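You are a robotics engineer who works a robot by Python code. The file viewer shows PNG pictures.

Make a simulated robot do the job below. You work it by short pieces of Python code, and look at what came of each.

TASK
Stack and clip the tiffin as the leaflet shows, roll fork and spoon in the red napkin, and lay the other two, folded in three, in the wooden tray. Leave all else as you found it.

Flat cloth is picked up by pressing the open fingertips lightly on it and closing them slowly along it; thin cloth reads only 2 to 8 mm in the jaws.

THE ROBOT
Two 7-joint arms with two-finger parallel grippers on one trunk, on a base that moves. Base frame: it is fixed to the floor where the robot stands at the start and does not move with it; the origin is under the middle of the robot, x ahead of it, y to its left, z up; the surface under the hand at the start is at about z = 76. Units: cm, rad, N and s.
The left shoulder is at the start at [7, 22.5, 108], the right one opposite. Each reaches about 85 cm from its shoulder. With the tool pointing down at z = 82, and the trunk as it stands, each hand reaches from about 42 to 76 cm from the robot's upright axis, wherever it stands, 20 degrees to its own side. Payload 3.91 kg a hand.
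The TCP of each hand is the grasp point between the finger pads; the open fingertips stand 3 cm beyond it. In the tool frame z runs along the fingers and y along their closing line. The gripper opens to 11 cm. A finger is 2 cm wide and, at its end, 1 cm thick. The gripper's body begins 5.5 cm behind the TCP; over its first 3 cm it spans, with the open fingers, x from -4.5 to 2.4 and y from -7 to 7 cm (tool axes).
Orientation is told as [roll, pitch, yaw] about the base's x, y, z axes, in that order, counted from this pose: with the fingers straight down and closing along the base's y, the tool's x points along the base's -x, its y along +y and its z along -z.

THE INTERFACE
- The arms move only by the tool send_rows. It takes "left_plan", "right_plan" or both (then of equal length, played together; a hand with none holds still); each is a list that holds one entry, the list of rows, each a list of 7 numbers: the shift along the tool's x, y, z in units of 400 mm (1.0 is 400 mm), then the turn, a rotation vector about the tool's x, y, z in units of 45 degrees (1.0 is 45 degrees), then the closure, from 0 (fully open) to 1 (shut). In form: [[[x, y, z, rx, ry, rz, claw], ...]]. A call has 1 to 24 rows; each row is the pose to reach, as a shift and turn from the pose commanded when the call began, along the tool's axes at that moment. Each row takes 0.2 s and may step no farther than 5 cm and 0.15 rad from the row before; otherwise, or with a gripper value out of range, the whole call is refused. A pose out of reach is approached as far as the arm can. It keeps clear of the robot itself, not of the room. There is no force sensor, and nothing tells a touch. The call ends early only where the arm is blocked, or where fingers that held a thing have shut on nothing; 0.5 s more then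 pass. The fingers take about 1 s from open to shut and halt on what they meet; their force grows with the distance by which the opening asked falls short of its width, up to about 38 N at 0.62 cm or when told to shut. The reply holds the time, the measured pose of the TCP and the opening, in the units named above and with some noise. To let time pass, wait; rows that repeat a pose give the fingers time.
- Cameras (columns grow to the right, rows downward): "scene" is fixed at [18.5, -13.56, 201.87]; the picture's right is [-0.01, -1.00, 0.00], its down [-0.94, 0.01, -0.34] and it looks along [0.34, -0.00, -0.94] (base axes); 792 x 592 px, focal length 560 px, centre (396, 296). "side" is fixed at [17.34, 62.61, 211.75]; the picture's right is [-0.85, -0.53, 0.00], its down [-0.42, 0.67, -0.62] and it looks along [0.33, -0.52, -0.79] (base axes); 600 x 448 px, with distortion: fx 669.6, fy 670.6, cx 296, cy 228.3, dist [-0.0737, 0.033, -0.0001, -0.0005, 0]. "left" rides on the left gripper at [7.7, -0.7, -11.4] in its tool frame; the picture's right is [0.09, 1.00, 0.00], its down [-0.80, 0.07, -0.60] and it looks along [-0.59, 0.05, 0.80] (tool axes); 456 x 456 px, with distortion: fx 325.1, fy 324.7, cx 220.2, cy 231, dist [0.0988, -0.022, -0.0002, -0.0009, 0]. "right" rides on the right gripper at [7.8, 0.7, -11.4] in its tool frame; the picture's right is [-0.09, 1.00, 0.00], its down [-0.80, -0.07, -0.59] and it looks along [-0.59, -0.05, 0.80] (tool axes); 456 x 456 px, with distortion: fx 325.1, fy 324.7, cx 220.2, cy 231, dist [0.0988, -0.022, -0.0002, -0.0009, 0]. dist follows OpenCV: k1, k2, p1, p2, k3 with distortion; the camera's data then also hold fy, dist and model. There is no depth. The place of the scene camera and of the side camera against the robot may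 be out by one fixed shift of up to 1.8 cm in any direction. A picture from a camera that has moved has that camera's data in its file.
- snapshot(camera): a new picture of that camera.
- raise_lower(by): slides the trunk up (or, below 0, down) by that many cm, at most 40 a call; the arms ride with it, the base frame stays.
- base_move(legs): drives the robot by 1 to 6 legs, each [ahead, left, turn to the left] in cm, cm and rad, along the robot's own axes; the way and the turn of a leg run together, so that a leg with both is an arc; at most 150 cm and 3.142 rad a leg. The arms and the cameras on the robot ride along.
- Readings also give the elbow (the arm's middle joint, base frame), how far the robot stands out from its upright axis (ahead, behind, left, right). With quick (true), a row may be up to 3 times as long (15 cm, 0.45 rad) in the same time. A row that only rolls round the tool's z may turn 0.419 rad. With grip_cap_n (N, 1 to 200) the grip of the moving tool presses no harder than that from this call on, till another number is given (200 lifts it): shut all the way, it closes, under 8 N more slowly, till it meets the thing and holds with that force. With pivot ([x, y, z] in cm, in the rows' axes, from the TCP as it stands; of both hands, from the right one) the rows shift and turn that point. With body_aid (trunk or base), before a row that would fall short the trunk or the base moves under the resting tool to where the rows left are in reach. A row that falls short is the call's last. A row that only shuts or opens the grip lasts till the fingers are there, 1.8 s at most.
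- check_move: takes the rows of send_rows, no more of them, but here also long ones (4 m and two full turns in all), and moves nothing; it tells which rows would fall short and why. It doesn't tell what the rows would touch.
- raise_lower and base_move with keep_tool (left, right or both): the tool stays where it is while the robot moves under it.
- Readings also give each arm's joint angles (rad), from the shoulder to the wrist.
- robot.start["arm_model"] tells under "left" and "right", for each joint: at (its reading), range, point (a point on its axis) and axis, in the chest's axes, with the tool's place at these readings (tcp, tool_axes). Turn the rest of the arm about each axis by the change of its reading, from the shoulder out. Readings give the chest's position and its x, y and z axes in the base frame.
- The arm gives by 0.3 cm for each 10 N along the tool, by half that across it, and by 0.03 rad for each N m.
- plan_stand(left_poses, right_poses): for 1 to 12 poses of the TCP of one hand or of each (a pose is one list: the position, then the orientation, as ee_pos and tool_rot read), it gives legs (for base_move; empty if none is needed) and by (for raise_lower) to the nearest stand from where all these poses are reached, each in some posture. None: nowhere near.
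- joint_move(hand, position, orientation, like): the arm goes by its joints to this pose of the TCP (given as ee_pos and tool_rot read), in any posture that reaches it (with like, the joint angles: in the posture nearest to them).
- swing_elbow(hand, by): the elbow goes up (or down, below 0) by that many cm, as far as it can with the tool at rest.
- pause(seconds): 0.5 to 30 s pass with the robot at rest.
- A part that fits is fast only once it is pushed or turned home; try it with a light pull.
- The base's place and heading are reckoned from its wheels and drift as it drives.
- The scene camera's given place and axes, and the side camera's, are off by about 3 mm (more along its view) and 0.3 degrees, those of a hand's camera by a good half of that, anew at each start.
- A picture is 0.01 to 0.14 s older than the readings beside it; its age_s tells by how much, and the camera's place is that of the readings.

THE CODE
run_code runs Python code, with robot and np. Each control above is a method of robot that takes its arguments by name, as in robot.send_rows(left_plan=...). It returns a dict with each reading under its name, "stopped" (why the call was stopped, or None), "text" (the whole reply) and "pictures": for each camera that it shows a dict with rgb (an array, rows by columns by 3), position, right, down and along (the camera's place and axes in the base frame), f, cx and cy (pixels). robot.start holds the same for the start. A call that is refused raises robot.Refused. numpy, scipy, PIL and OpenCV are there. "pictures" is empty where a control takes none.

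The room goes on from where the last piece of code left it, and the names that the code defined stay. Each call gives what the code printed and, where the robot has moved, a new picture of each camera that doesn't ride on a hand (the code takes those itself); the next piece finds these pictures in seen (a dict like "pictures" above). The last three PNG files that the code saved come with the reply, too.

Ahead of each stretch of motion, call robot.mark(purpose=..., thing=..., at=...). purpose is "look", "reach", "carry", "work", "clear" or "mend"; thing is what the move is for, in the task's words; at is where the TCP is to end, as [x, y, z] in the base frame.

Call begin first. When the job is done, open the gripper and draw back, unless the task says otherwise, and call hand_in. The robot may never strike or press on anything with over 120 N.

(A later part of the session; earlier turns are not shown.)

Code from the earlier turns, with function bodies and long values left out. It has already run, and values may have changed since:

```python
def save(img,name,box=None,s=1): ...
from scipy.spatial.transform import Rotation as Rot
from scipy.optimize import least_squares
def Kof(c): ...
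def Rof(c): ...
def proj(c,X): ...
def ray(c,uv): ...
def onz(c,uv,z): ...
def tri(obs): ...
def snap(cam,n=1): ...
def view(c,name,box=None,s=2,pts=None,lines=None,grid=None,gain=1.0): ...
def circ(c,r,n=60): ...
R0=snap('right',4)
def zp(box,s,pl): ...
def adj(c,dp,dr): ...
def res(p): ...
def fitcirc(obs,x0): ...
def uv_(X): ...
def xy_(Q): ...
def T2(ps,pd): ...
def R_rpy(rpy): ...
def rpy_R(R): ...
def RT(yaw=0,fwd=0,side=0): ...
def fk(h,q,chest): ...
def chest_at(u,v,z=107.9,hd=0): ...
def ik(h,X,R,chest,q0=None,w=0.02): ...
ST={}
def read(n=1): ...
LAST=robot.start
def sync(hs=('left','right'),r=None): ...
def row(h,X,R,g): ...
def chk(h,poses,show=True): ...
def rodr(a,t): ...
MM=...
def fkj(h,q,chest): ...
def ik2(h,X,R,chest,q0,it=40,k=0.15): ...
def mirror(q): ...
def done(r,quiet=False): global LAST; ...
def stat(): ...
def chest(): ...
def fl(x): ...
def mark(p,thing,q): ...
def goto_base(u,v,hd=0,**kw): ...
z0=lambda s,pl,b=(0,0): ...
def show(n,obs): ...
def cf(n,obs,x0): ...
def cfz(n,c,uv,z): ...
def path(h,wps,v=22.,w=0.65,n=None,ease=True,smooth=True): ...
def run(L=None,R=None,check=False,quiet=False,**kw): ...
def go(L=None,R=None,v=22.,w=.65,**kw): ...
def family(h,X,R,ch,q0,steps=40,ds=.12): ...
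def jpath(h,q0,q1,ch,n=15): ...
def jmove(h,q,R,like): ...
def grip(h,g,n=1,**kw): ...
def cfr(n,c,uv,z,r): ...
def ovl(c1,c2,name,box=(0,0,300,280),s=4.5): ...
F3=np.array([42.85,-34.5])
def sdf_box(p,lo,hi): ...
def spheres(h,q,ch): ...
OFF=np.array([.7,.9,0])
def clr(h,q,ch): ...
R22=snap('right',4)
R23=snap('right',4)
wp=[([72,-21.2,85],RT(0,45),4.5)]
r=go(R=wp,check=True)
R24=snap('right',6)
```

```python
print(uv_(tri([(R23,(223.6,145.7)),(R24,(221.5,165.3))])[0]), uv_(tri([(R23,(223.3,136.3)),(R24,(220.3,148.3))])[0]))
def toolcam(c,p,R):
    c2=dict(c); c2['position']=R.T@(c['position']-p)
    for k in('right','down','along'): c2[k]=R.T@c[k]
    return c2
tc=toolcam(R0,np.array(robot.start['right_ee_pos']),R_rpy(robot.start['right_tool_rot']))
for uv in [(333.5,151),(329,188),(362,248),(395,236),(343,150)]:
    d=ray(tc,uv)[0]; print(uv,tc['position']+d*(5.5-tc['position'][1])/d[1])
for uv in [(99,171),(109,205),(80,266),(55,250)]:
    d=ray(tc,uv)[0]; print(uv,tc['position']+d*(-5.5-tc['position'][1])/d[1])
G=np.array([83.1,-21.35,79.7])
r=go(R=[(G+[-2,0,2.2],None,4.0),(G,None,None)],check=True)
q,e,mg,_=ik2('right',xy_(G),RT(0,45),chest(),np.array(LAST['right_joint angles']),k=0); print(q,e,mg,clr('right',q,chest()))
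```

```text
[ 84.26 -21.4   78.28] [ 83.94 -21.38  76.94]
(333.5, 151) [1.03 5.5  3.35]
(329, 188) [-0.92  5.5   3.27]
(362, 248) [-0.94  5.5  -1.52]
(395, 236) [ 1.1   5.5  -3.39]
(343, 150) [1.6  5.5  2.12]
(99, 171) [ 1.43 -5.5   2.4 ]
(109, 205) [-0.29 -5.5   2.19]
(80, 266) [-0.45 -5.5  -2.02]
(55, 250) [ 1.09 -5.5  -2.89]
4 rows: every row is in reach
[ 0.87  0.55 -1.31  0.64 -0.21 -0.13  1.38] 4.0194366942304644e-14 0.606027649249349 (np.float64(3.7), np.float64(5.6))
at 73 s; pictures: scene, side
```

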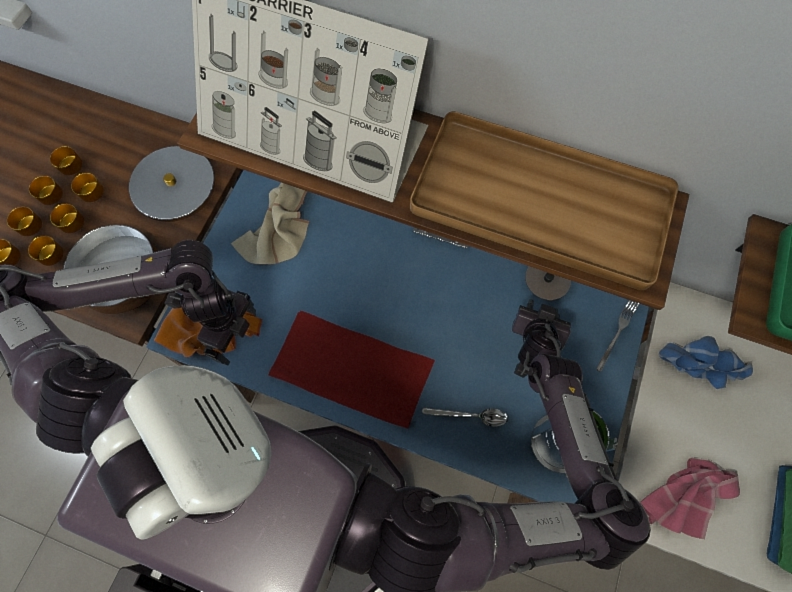

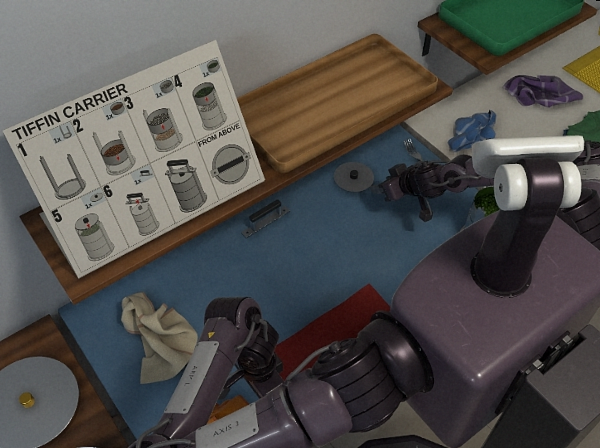

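```python
G=np.array([82.95,-21.42,79.8])
go(R=[(G+[-3,0,2.2],None,4.0),(G,None,None)],v=10)
print(clr('right',np.array(LAST['right_joint angles']),chest()))
R25=snap('right',6)
view(R25,'b.png',(80,40,360,280),5,grid=10,gain=1.2,lines=[xy_(circ([84.5,-21.35,76.65],5.6)),xy_(circ([84.5,-21.35,78.3],1.0))])
```

```text
left uv [41.95 38.06 91.  ] z [ 0.  0. -1.] x [-0.  1.  0.] open 11.0 q [ 0.63  1.17 -1.07  2.24 -1.47 -0.5   0.95] elb [ 27.7   63.06 120.2 ]
right uv [ 83.01 -21.35  79.75] z [ 0.71  0.   -0.71] x [-0.71 -0.   -0.71] open 4.18 q [ 0.86  0.57 -1.31  0.69 -0.21 -0.15  1.38] elb [ 39.69 -23.51 113.7 ]
base [12.34 13.45] hd 0.5 chest z 130.47 t 75.6
 err right [ 0.06  0.07 -0.05] [-0.12  0.08  0.24]
(np.float64(3.7), np.float64(5.5))
at 76 s; pictures: scene, side, b.png
```

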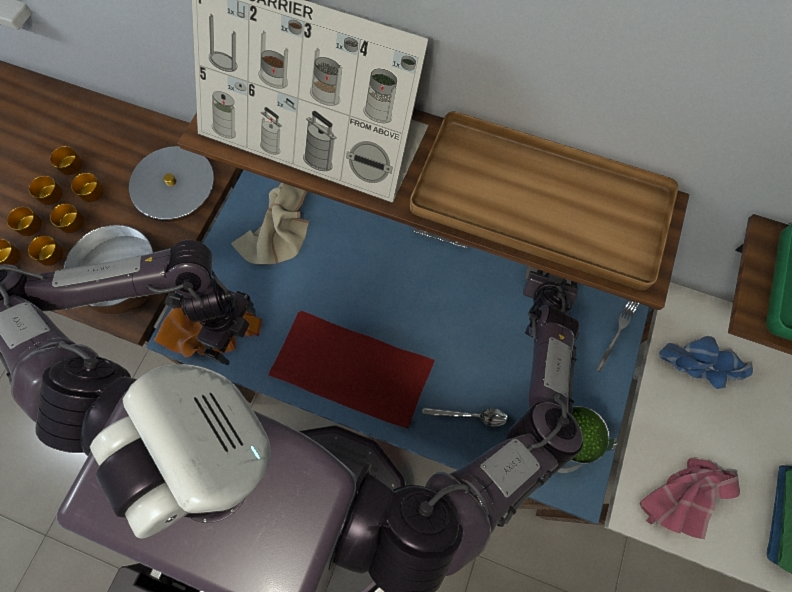

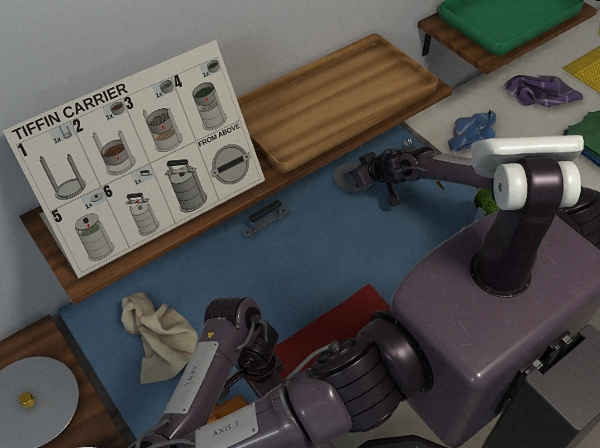

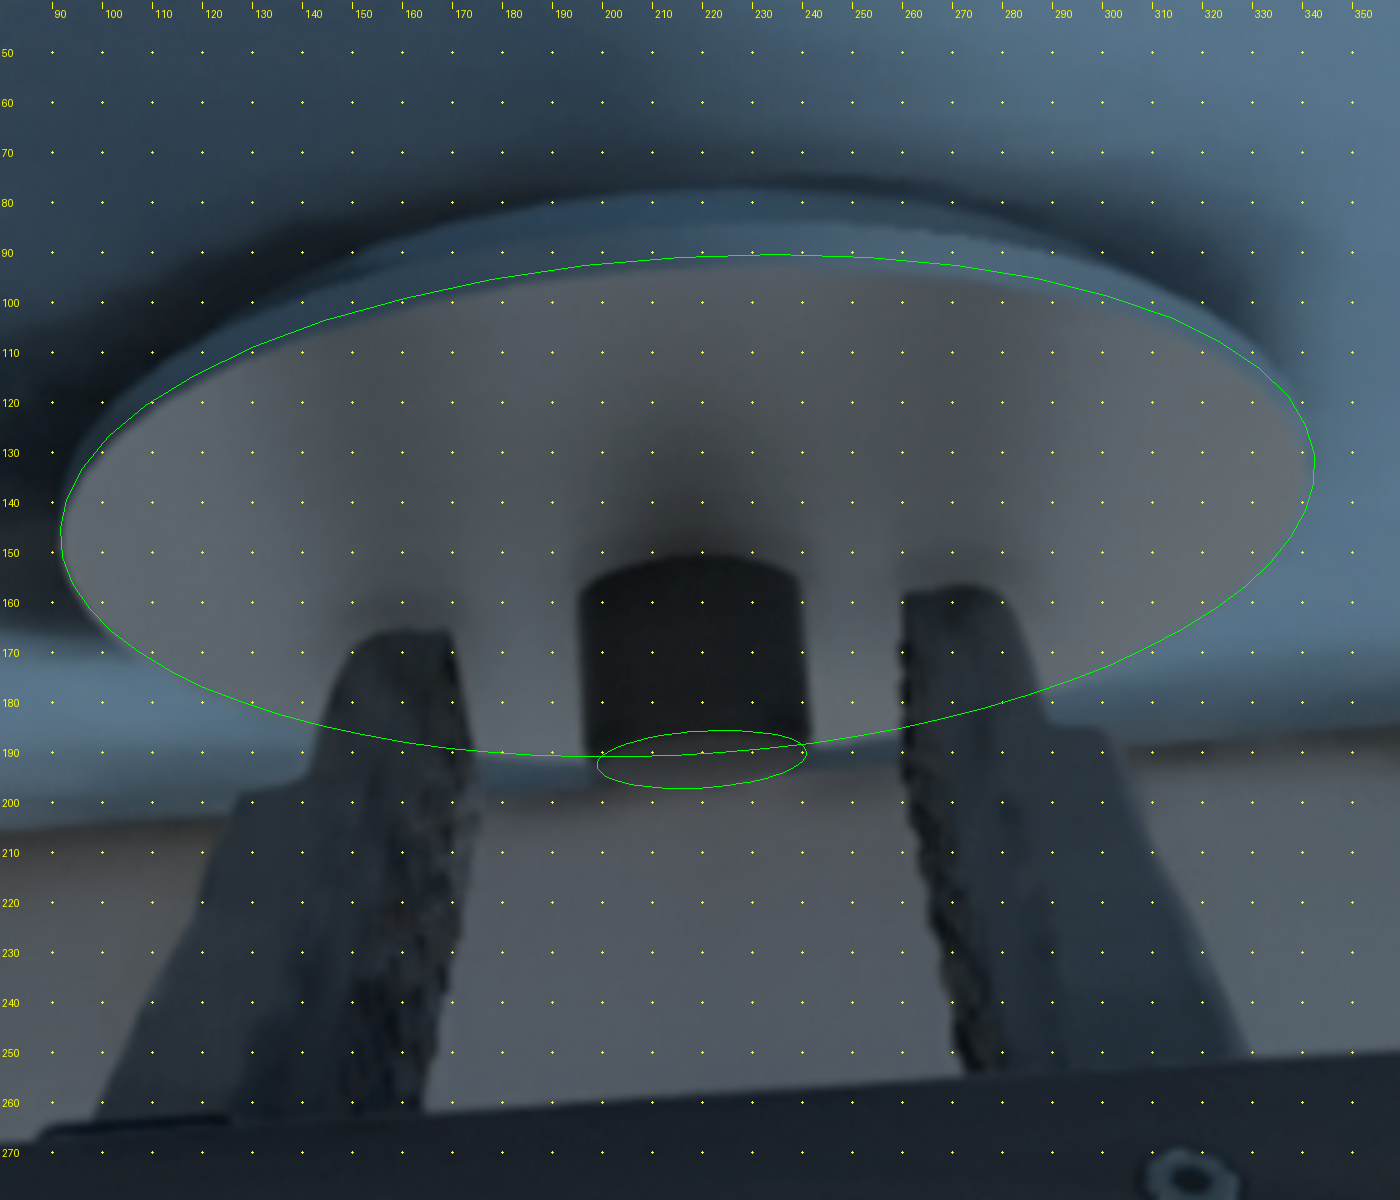

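```python
grip('right',0)
R26=snap('right',4)
wp=[(G+[-1,0,2],None,None),([70,-21,85],None,None),([61,-21.5,96],None,None),([53,-27,99.5],None,None),([46.95,-34.5,98.5],RT(2.5,45),None)]
r=go(R=wp,check=True)
if 'every' in r['text']:
    mark('carry','tiffin lid',[46.95,-34.5,93.9])
    go(R=wp,v=19)
    R27=snap('right',6)
    view(R27,'b.png',(40,0,400,240),4,grid=10,gain=1.2,lines=[xy_(circ([48.45,-34.52,90.45],5.6))])
    ovl(R26,R27,'a.png',(40,0,400,240),3)
```

```text
left uv [41.96 38.08 90.99] z [-0.  0. -1.] x [-0.  1.  0.] open 11.0 q [ 0.63  1.17 -1.07  2.24 -1.47 -0.5   0.95] elb [ 27.74  62.96 120.2 ]
right uv [ 83.06 -21.3   79.74] z [ 0.71  0.   -0.71] x [-0.71 -0.   -0.71] open 2.04 q [ 0.86  0.57 -1.31  0.68 -0.21 -0.14  1.38] elb [ 39.75 -23.38 113.7 ]
base [12.34 13.45] hd 0.6 chest z 130.47 t 76.6
 err right [ 0.11  0.12 -0.06] [-0.08  0.08  0.28]
13 rows: every row is in reach
left uv [42. 38. 91.] z [-0.  0. -1.] x [-0.  1.  0.] open 11.0 q [ 0.67  1.17 -1.1   2.24 -1.46 -0.49  0.95] elb [ 28.02  63.07 120.4 ]
right uv [ 47.1  -34.66  98.42] z [ 0.71  0.01 -0.71] x [-0.7  -0.04 -0.71] open 2.04 q [ 0.58  2.08 -1.58  2.17  0.21 -0.09  1.51] elb [ 12.51 -36.12 141.1 ]
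base [12.34 13.45] hd 0.5 chest z 130.4 t 80.0
 err right [ 0.15 -0.16 -0.08] [ 0.24 -0.13  0.26]
at 80 s; pictures: scene, side, b.png, a.png
```

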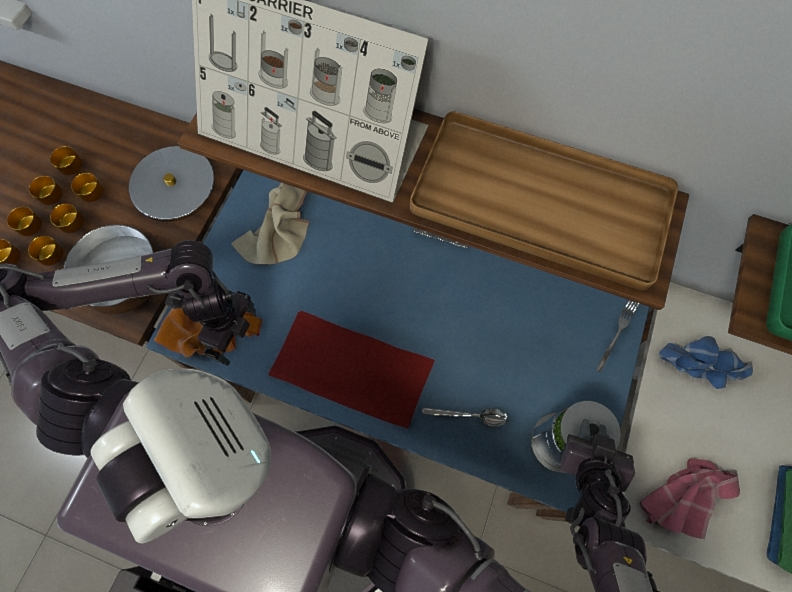

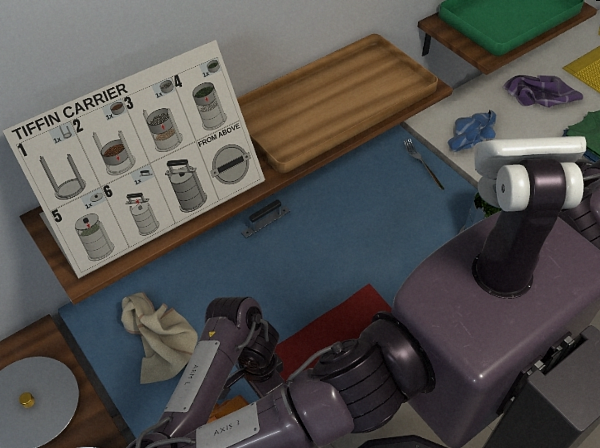

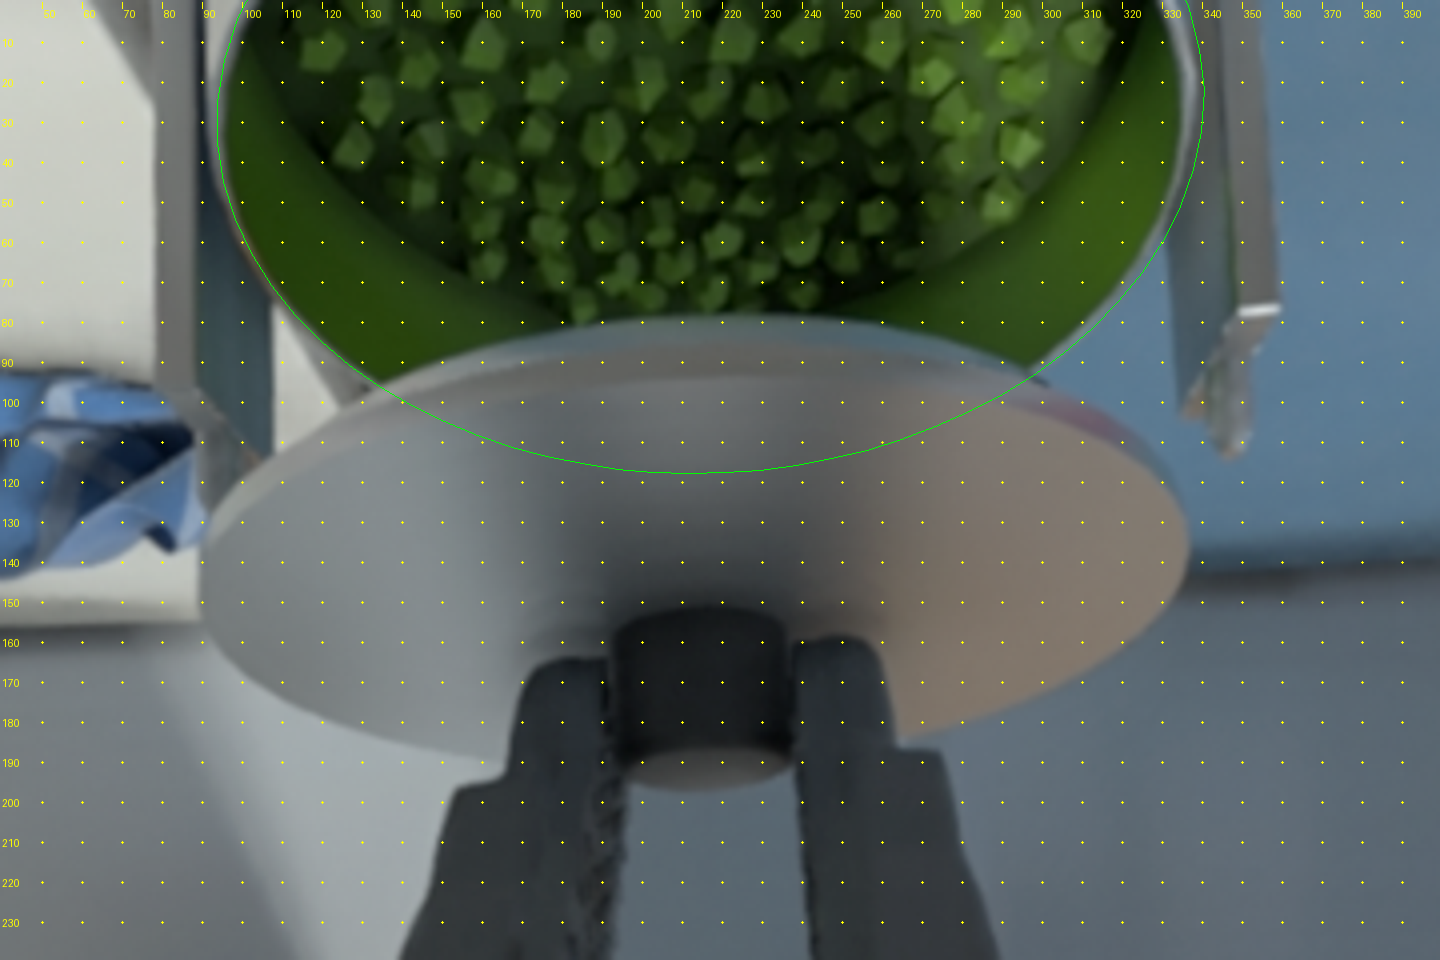

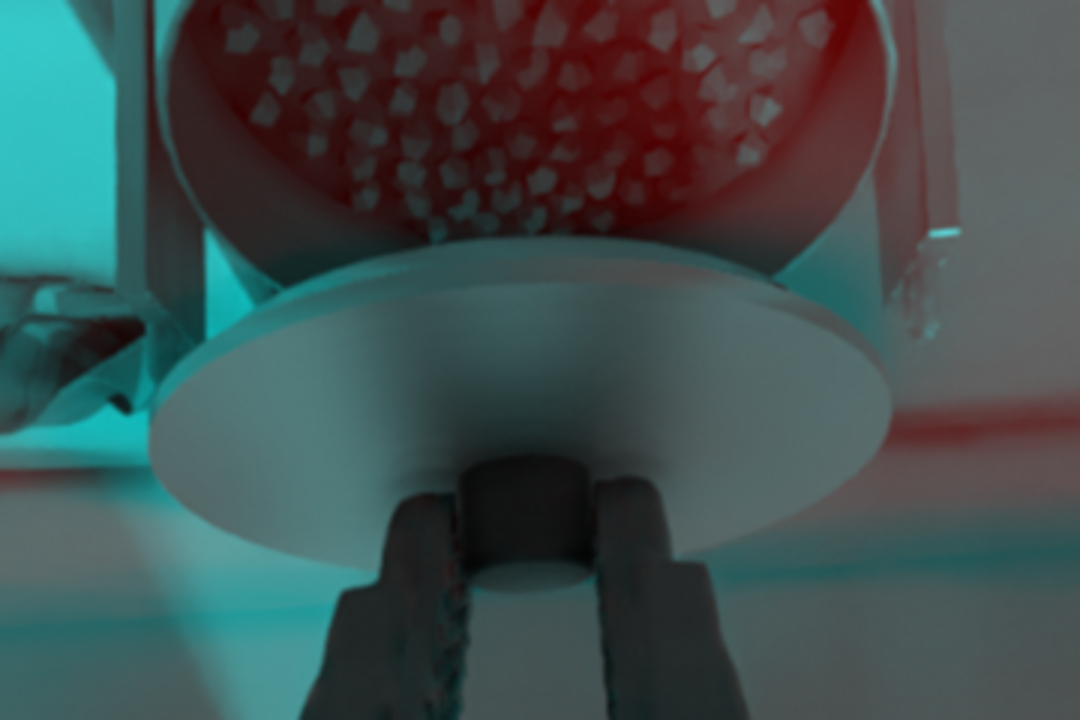

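```python
def c3(n,c,uv,r,x0):
    def f(q): return np.linalg.norm(uv_(onz(c,uv,q[2]))[:,:2]-q[:2],axis=1)-r
    o=least_squares(f,x0); print(n,o.x,np.abs(o.fun).max().round(2)); return o.x
b=(40,0)
lidp=z0(4,[(198,590),(240,510),(330,455),(500,402),(730,376),(950,388),(1100,440),(1190,545),(1150,630),(1020,702),(900,736),(490,758),(340,718),(230,650)],b)
rimp=z0(4,[(219,10),(205,110),(225,215),(275,305),(360,383),(1040,372),(1130,290),(1185,190),(1197,100),(1178,10)],b)
l=c3('lid',R27,lidp,5.6,[48.4,-34.5,95.3]); m=c3('rim',R27,rimp,5.6,[48.4,-34.5,90.4])
cfr('lid',R27,lidp,95.35,5.6);cfz('lid',R27,lidp,95.35);cfr('rim',R27,rimp,90.45,5.6);cfz('rim',R27,rimp,90.45)
upp=z0(4,[(155,385),(196,387),(1238,312),(1280,310),(1185,418),(272,452)],b)
for z in(92,92.2,92.4): print(z,uv_(onz(R27,upp,z))[:,:2].round(2).tolist())
```

```text
lid [ 48.74 -34.93  95.32] 0.29
rim [ 48.36 -34.61  90.56] 0.07
lid [ 48.67 -34.93] 0.27
lid [ 48.65 -34.93   5.57] 0.29
rim [ 48.48 -34.61] 0.12
rim [ 48.51 -34.61   5.66] 0.07
92 [[48.44, -41.34], [48.5, -40.88], [48.01, -28.47], [48.04, -27.99], [50.3, -28.32], [50.05, -40.55]]
92.2 [[48.11, -41.19], [48.17, -40.74], [47.69, -28.59], [47.72, -28.13], [49.93, -28.45], [49.69, -40.41]]
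92.4 [[47.78, -41.04], [47.84, -40.59], [47.38, -28.72], [47.4, -28.27], [49.56, -28.59], [49.32, -40.28]]
at 80 s; pictures: none, as the robot has not moved
```

```python
def circ3(q,r,n=400):
    t=np.linspace(0,2*np.pi,n); return xy_(q[:3]+Rot.from_rotvec([q[3],q[4],0]).apply(np.c_[r*np.cos(t),r*np.sin(t),0*t]))
def c5(n,c,uv,r,x0):
    uv=np.array(uv)
    def f(q):
        pp=proj(c,circ3(q,r,3000)); return [np.linalg.norm(pp-u,axis=1).min() for u in uv]
    o=least_squares(f,list(x0)+[0,0],diff_step=None,x_scale=[1,1,1,.1,.1]); print(n,o.x[:3],np.degrees(o.x[3:]),np.round(o.fun,1)); return o.x
l5=c5('lid',R27,lidp,5.6,l)
view(R27,'b.png',(70,60,370,210),5,grid=10,gain=1.2,lines=[circ3(l5,5.6)])
```

```text
lid [ 48.77 -34.84  95.3 ] [-1.05 -0.12] [0.5 0.2 0.3 0.4 0.1 1.  0.4 0.5 0.7 0.1 0.6 0.7 0.2 0.6]
at 80 s; pictures: b.png
```

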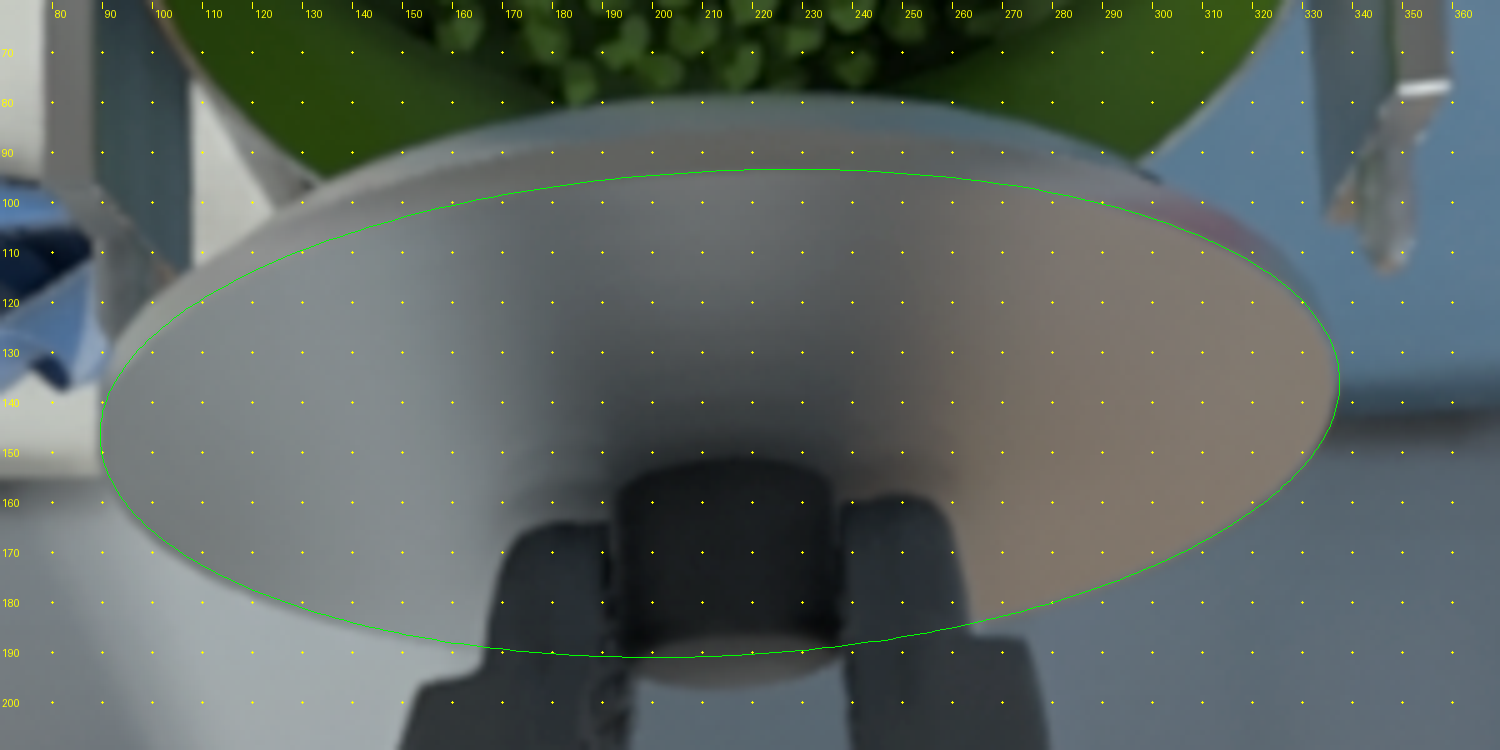

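```python
T=np.array([46.58,-34.27])
go(R=[([*T,97.6],None,None),([*T,95.0],None,None)],v=6)
R28=snap('right',6)
view(R28,'b.png',(60,50,380,220),4.7,grid=10,gain=1.2,lines=[xy_(circ([48.42,-34.61,90.5],5.6))])
```

```text
left uv [41.96 38.   91.01] z [-0.  0. -1.] x [-0.  1.  0.] open 11.0 q [ 0.67  1.17 -1.1   2.24 -1.46 -0.49  0.95] elb [ 28.02  63.07 120.4 ]
right uv [ 46.73 -34.39  95.04] z [ 0.71  0.   -0.71] x [-0.7  -0.04 -0.71] open 2.04 q [ 0.56  1.98 -1.64  2.11  0.29 -0.12  1.46] elb [ 14.05 -37.35 138.8 ]
base [12.34 13.45] hd 0.5 chest z 130.4 t 81.8
 err right [ 0.15 -0.12  0.04] [ 0.15 -0.14  0.18]
at 82 s; pictures: scene, side, b.png
```

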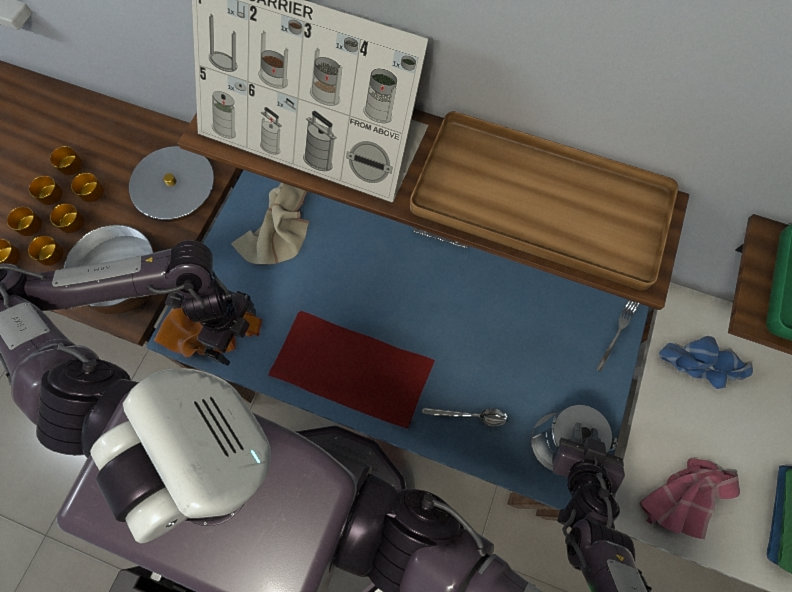

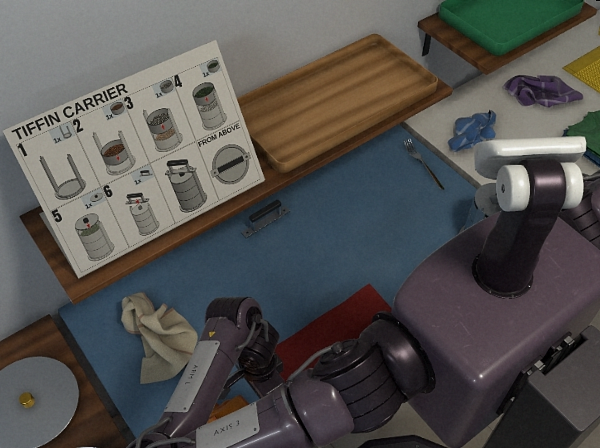

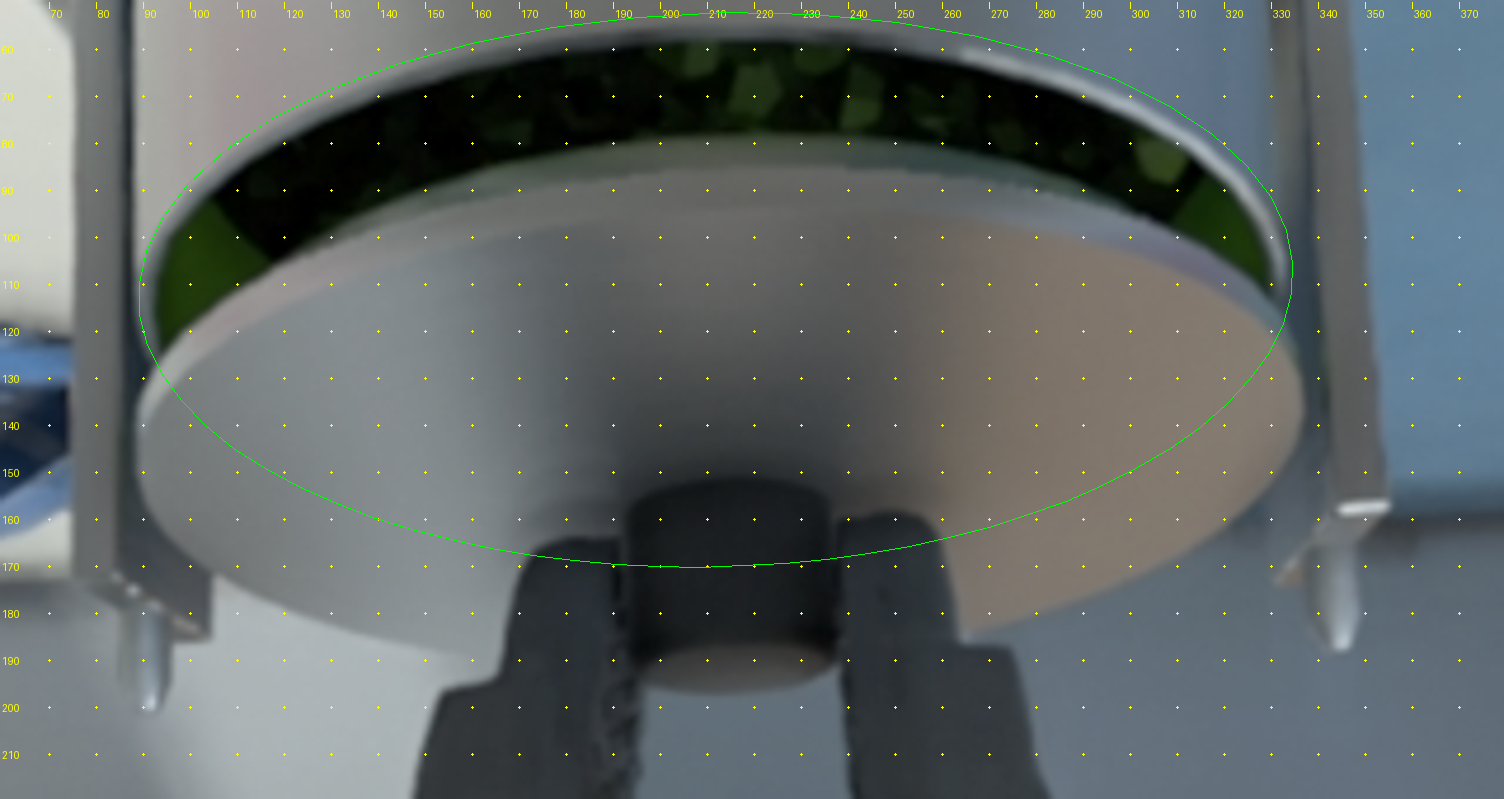

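```python
go(R=[([*T,93.65],None,None)],v=3)
R29=snap('right',6)
view(R29,'b.png',(60,50,380,240),4.7,grid=10,gain=1.2)
```

```text
left uv [41.92 38.04 91.  ] z [ 0.  0. -1.] x [-0.  1.  0.] open 11.0 q [ 0.67  1.17 -1.1   2.24 -1.46 -0.49  0.95] elb [ 28.06  62.98 120.4 ]
right uv [ 46.75 -34.29  93.97] z [ 0.71  0.01 -0.7 ] x [-0.7  -0.04 -0.71] open 2.05 q [ 0.56  1.94 -1.66  2.08  0.32 -0.12  1.46] elb [ 14.7  -37.63 137.9 ]
base [12.34 13.45] hd 0.5 chest z 130.41 t 83.0
 err right [ 0.17 -0.02  0.32] [ 0.65 -0.34  0.27]
at 83 s; pictures: scene, side, b.png
```

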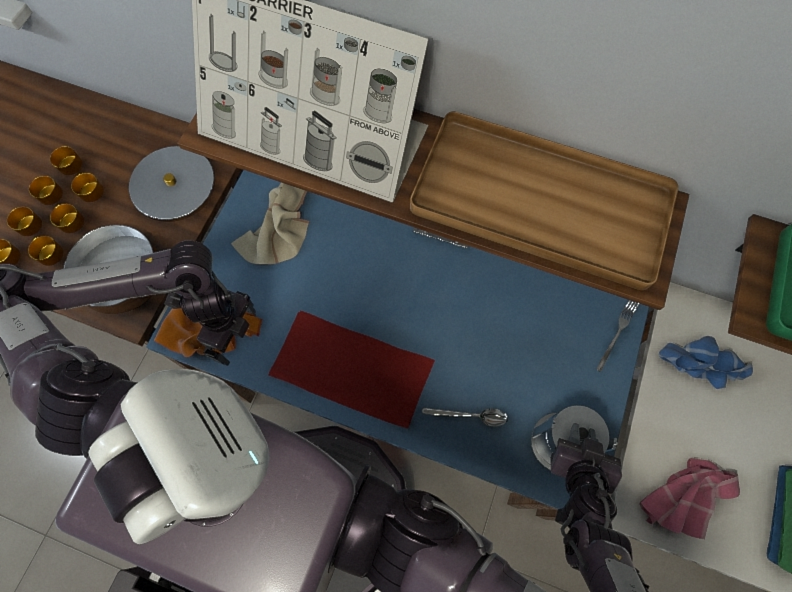

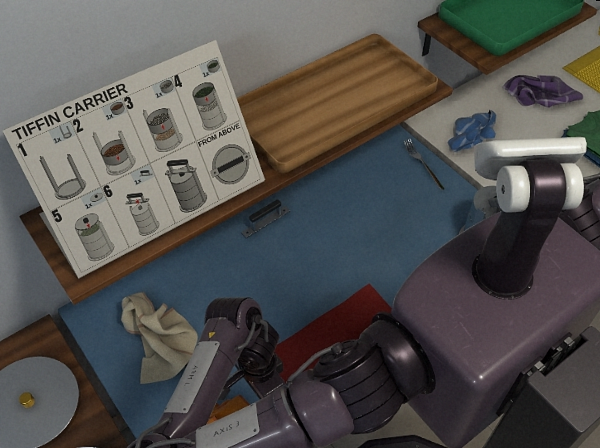

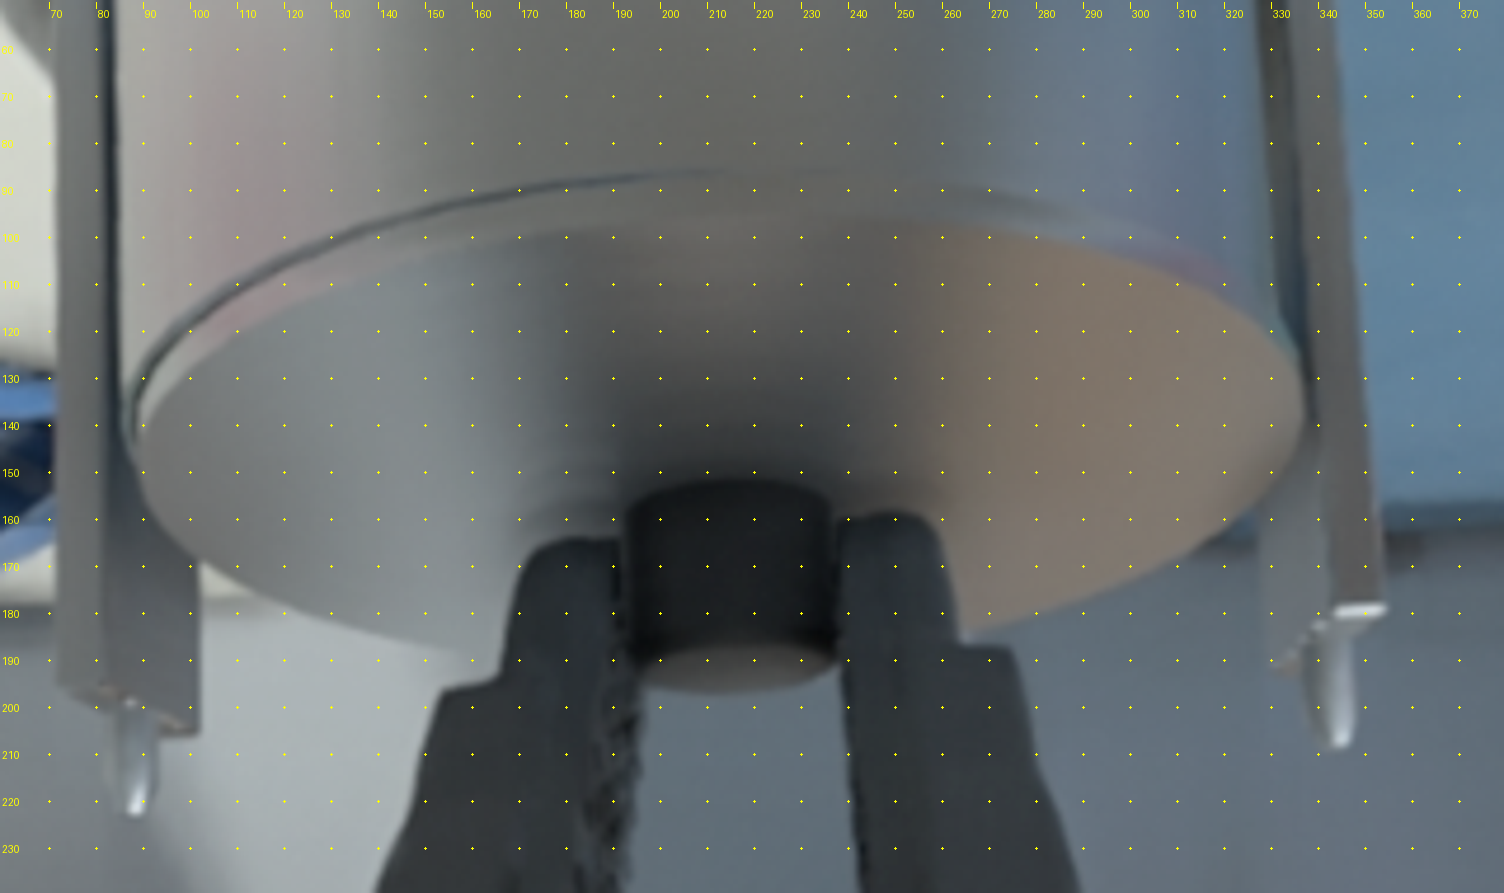

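```python
mark('clear','tiffin lid',[45,-34.3,98])
run(None,[(xy_([*T,93.92]),ST['right']['R'],0)],quiet=True)
grip('right',4.0,quiet=True)
go(R=[([45.6,-34.3,97.8],None,4.5)],v=14,quiet=True)
R30=snap('right',6)
view(R30,'a.png',(40,0,400,200),4.2,grid=10,gain=1.2)
mark('reach','tiffin handle',[84.5,6.9,81.5])
wp=[([48,-27,99.5],None,6),([60,-8,95],RT(1,45),10),([73,6.9,86],RT(1.5,45),11)]
r=go(R=wp,check=True)
if 'every' in r['text']:
    go(R=wp)
    print(clr('right',np.array(LAST['right_joint angles']),chest()))
    R31=snap('right',6)
    view(R31,'b.png',(60,60,380,240),4.7,grid=10,gain=1.3)
```

```text
13 rows: every row is in reach
left uv [41.97 38.15 90.97] z [ 0.  0. -1.] x [-0.  1.  0.] open 11.0 q [ 0.66  1.17 -1.1   2.24 -1.46 -0.49  0.96] elb [ 27.93  63.03 120.5 ]
right uv [72.95  6.93 85.94] z [ 0.7   0.   -0.71] x [-0.71 -0.03 -0.7 ] open 10.95 q [ 0.83  0.48 -1.42  1.42 -0.19 -0.94  1.57] elb [ 39.99 -20.94 112.  ]
base [12.34 13.45] hd 0.6 chest z 130.41 t 89.4
 err right [-0.05  0.03 -0.06] [0.   0.18 0.25]
(np.float64(6.4), np.float64(13.5))
at 89 s; pictures: scene, side, a.png, b.png
```

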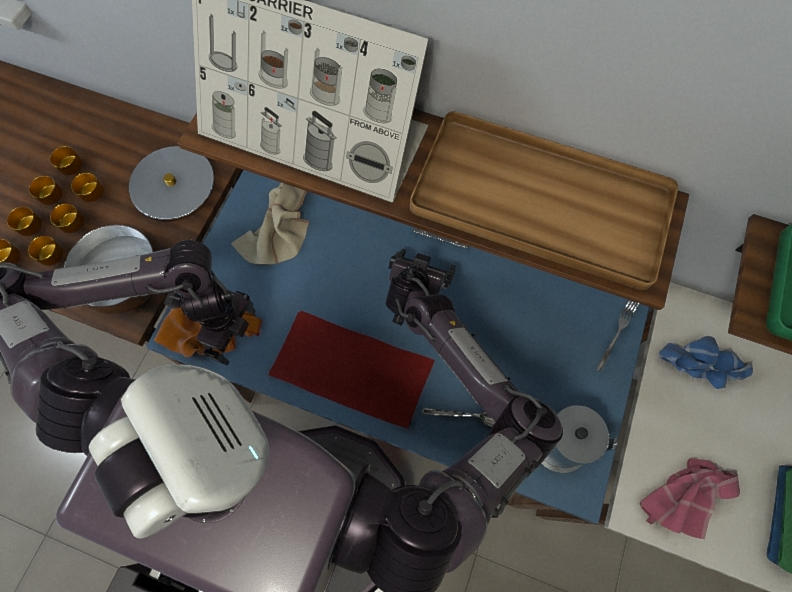

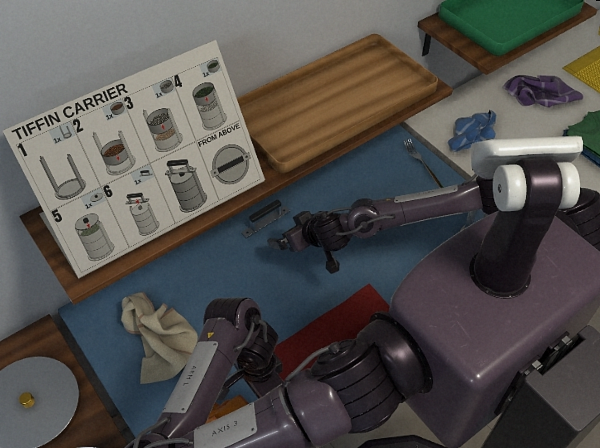

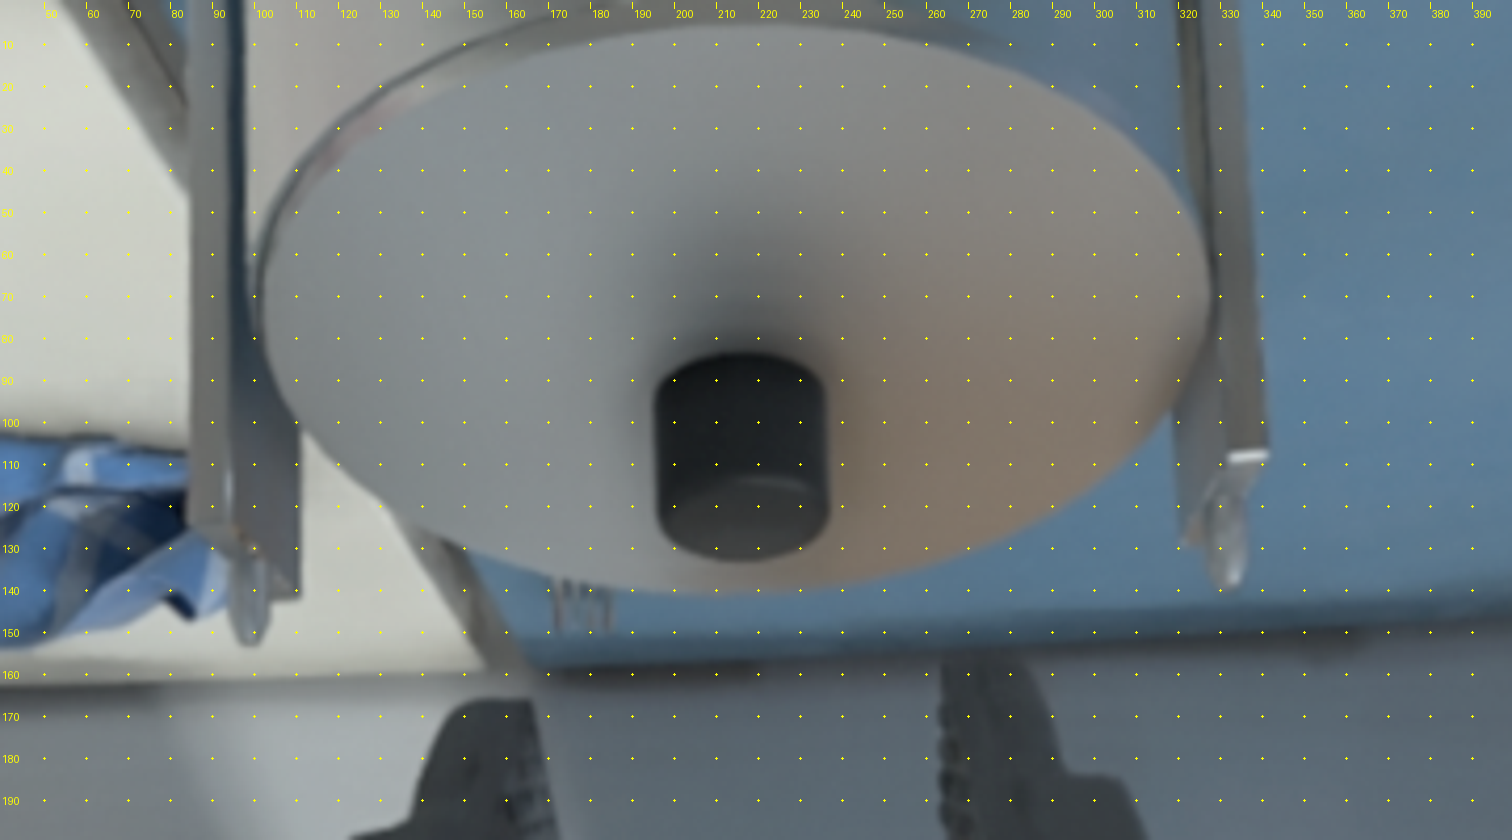

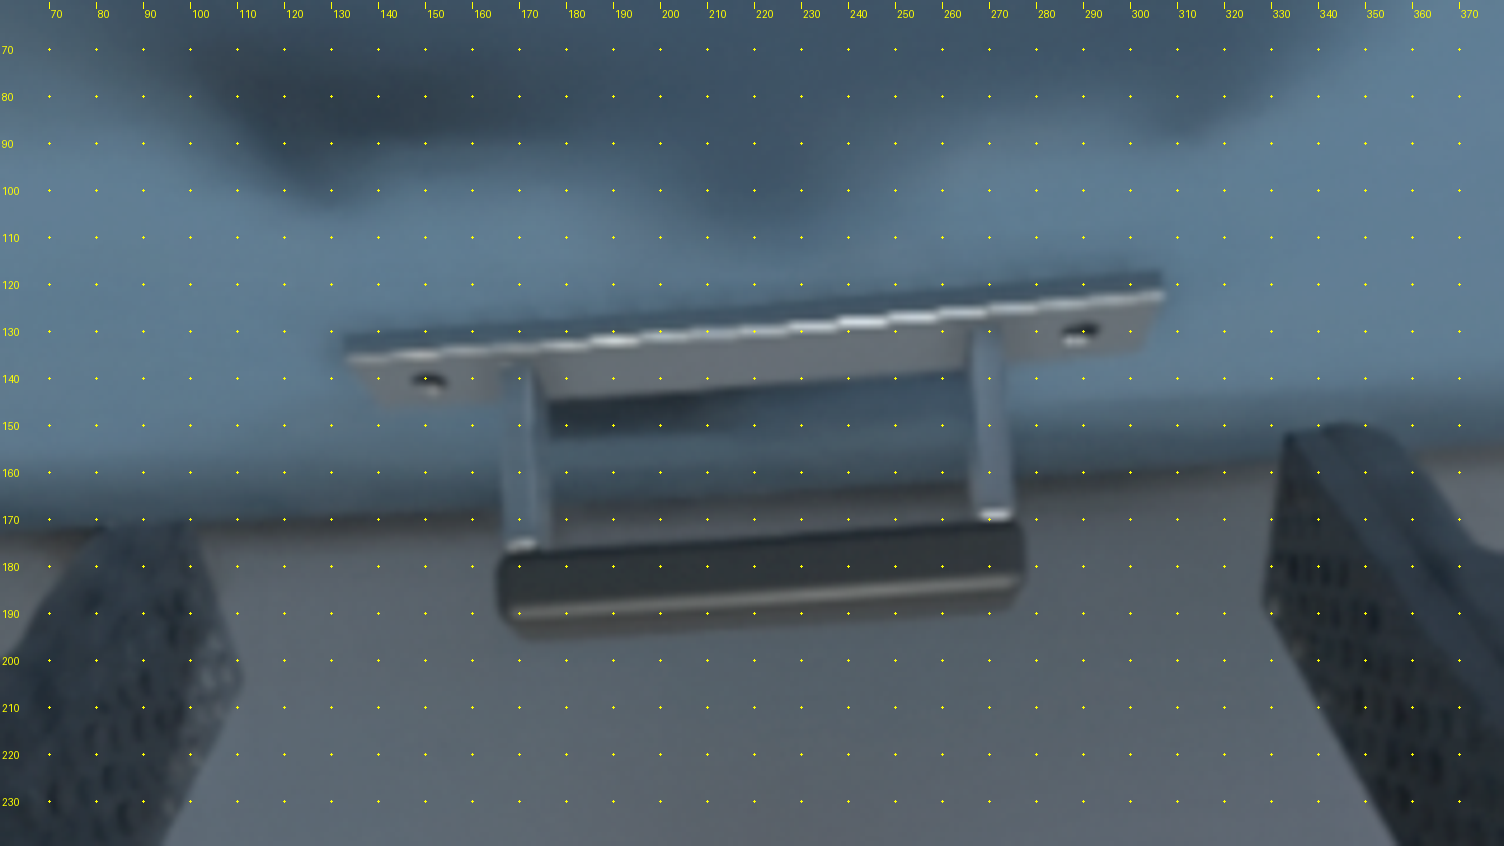

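```python
hol=[(150.8,141.2),(289.3,130.4)]
for z in (76.1,76.2,76.3): 
    Q=uv_(onz(R31,hol,z)); print(z,Q[:,:2].round(2).tolist(),np.linalg.norm(Q[0]-Q[1]).round(2))
print(uv_(onz(R23,(383.6,126.7),76.2)))
def onu(c,uv,u):
    v=uv_(ray(c,uv)); p0=uv_(c['position']); return p0+v*((u-p0[0])/v[:,0])[:,None]
print('bar',onu(R31,[(165.3,183),(277.5,177),(220,174),(220,186.6)],85.3),onu(R31,[(222,192.7)],86.9))
print('plate',onu(R31,[(133.5,136.2),(307.2,122.2),(133,131.5),(306.5,117.5)],85.05))
pR=[(R28,(91.5,200.5)),(R29,(88.3,222.5)),(R30,(98.7,153))]; pL=[(R27,(346.8,113)),(R28,(344.8,187.5)),(R29,(344.7,208)),(R30,(332.8,139.5))]
show('pegR',pR);show('pegL',pL)
G=np.array([84.9,6.85,81.4])
r=go(R=[(G+[-3,0,1.5],None,None),(G,None,None)],check=True)
q,e,mg,_=ik2('right',xy_(G),RT(1.5,45),chest(),np.array(LAST['right_joint angles']),k=0); print(q,e,mg,clr('right',q,chest()))
for z in (130.4,126,123):
    c_=chest_at(12.34,13.45,z,.55)
    print(z,[(int(uv_(fkj('right',q_,c_)[2][3])[2]),round(q_[3],2).item(),float(clr('right',q_,c_)[0])) for q_ in family('right',xy_(G),RT(1.5,45),c_,q,steps=40)[::5]])
```

```text
76.1 [[86.78, 0.66], [86.27, 12.79]] 12.14
76.2 [[86.56, 0.71], [86.05, 12.75]] 12.05
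76.3 [[86.34, 0.77], [85.84, 12.71]] 11.95
[[86.25  0.87 76.2 ]]
bar [[85.3   2.15 80.45]
 [85.3  11.38 80.46]
 [85.3   6.7  79.93]
 [85.3   6.65 81.  ]] [[86.9   6.76 81.08]]
plate [[85.05 -0.35 76.39]
 [85.05 14.03 76.08]
 [85.05 -0.38 75.98]
 [85.05 14.   75.67]]
pegR [ 48.54 -40.64  93.67] [array([-0.6, -0.4]), array([-0.5,  0.1]), array([1. , 0.3])]
pegL [ 48.11 -28.62  93.66] [array([ 0.6, -0.1]), array([-0.3, -0.4]), array([-0.9,  0.4]), array([ 0.5, -0. ])]
4 rows: every row is in reach
[ 0.94  0.03 -1.39  0.5  -0.18 -0.49  1.46] 3.351623381340333e-14 0.43396955178725866 (np.float64(1.5), np.float64(21.5))
130.4 [(117, 0.39, 0.1), (116, 0.4, -0.1), (114, 0.43, 0.6), (112, 0.46, 1.9), (110, 0.47, 3.4), (109, 0.46, 4.3), (110, 0.43, 4.1), (111, 0.4, 3.1)]
126 [(118, 0.71, -0.4), (116, 0.7, -0.6), (113, 0.71, 0.0), (109, 0.74, 1.6), (106, 0.75, 3.6), (104, 0.76, 5.1), (103, 0.74, 5.6), (104, 0.72, 4.9)]
123 [(119, 0.84, -0.4), (116, 0.83, -0.8), (112, 0.83, -0.3), (108, 0.85, 1.2), (104, 0.88, 3.3), (101, 0.89, 5.3), (99, 0.88, 5.7), (100, 0.85, 5.7)]
at 89 s; pictures: scene, side
```

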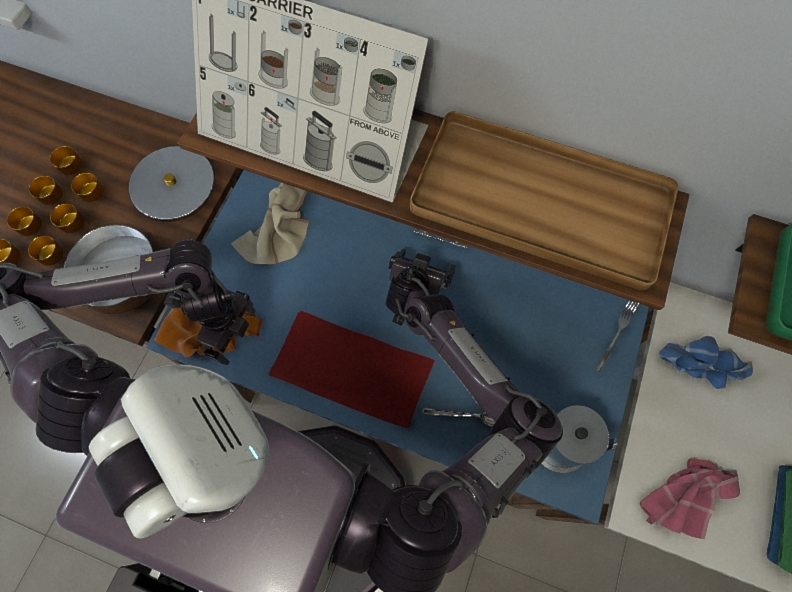

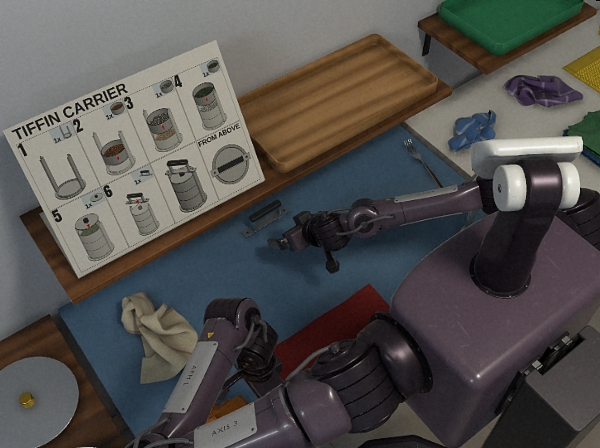

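```python
def RY(yaw,fwd): return Rot.from_euler('z',yaw,degrees=True).as_matrix()@RT(0,fwd)
RH=RY(2.1,52); B=np.array([86.15,6.72,80.5]); G=B-1.6*uv_(RH[:,2]); print(G)
q,e,mg,_=ik2('right',xy_(G),RH,chest(),np.array(LAST['right_joint angles']),k=0); print(q,e,mg,clr('right',q,chest()))
if clr('right',q,chest())[0]>2.5:
    go(R=[(G+[-4,0,1.5],RH,None),(G,None,None)],v=12)
    print(clr('right',np.array(LAST['right_joint angles']),chest()))
    R32=snap('right',6)
    view(R32,'b.png',(20,40,420,280),3.8,grid=10,gain=1.3)
```

```text
[84.89  6.67 81.49]
[ 0.92  0.09 -1.5   0.58 -0.02 -0.47  1.5 ] 3.197442310920451e-14 0.489233662319974 (np.float64(4.4), np.float64(19.7))
left uv [41.96 38.15 90.97] z [ 0.  0. -1.] x [-0.  1.  0.] open 11.0 q [ 0.66  1.17 -1.1   2.24 -1.46 -0.49  0.96] elb [ 27.93  63.03 120.5 ]
right uv [84.77  6.84 81.41] z [ 0.79  0.03 -0.62] x [-0.62 -0.02 -0.79] open 10.95 q [ 0.91  0.11 -1.5   0.62 -0.01 -0.48  1.49] elb [ 43.19 -10.06 112.1 ]
base [12.34 13.45] hd 0.6 chest z 130.39 t 92.0
 err right [-0.12  0.17 -0.08] [0.17 0.1  0.26]
(np.float64(4.5), np.float64(19.3))
at 92 s; pictures: scene, side, b.png
```

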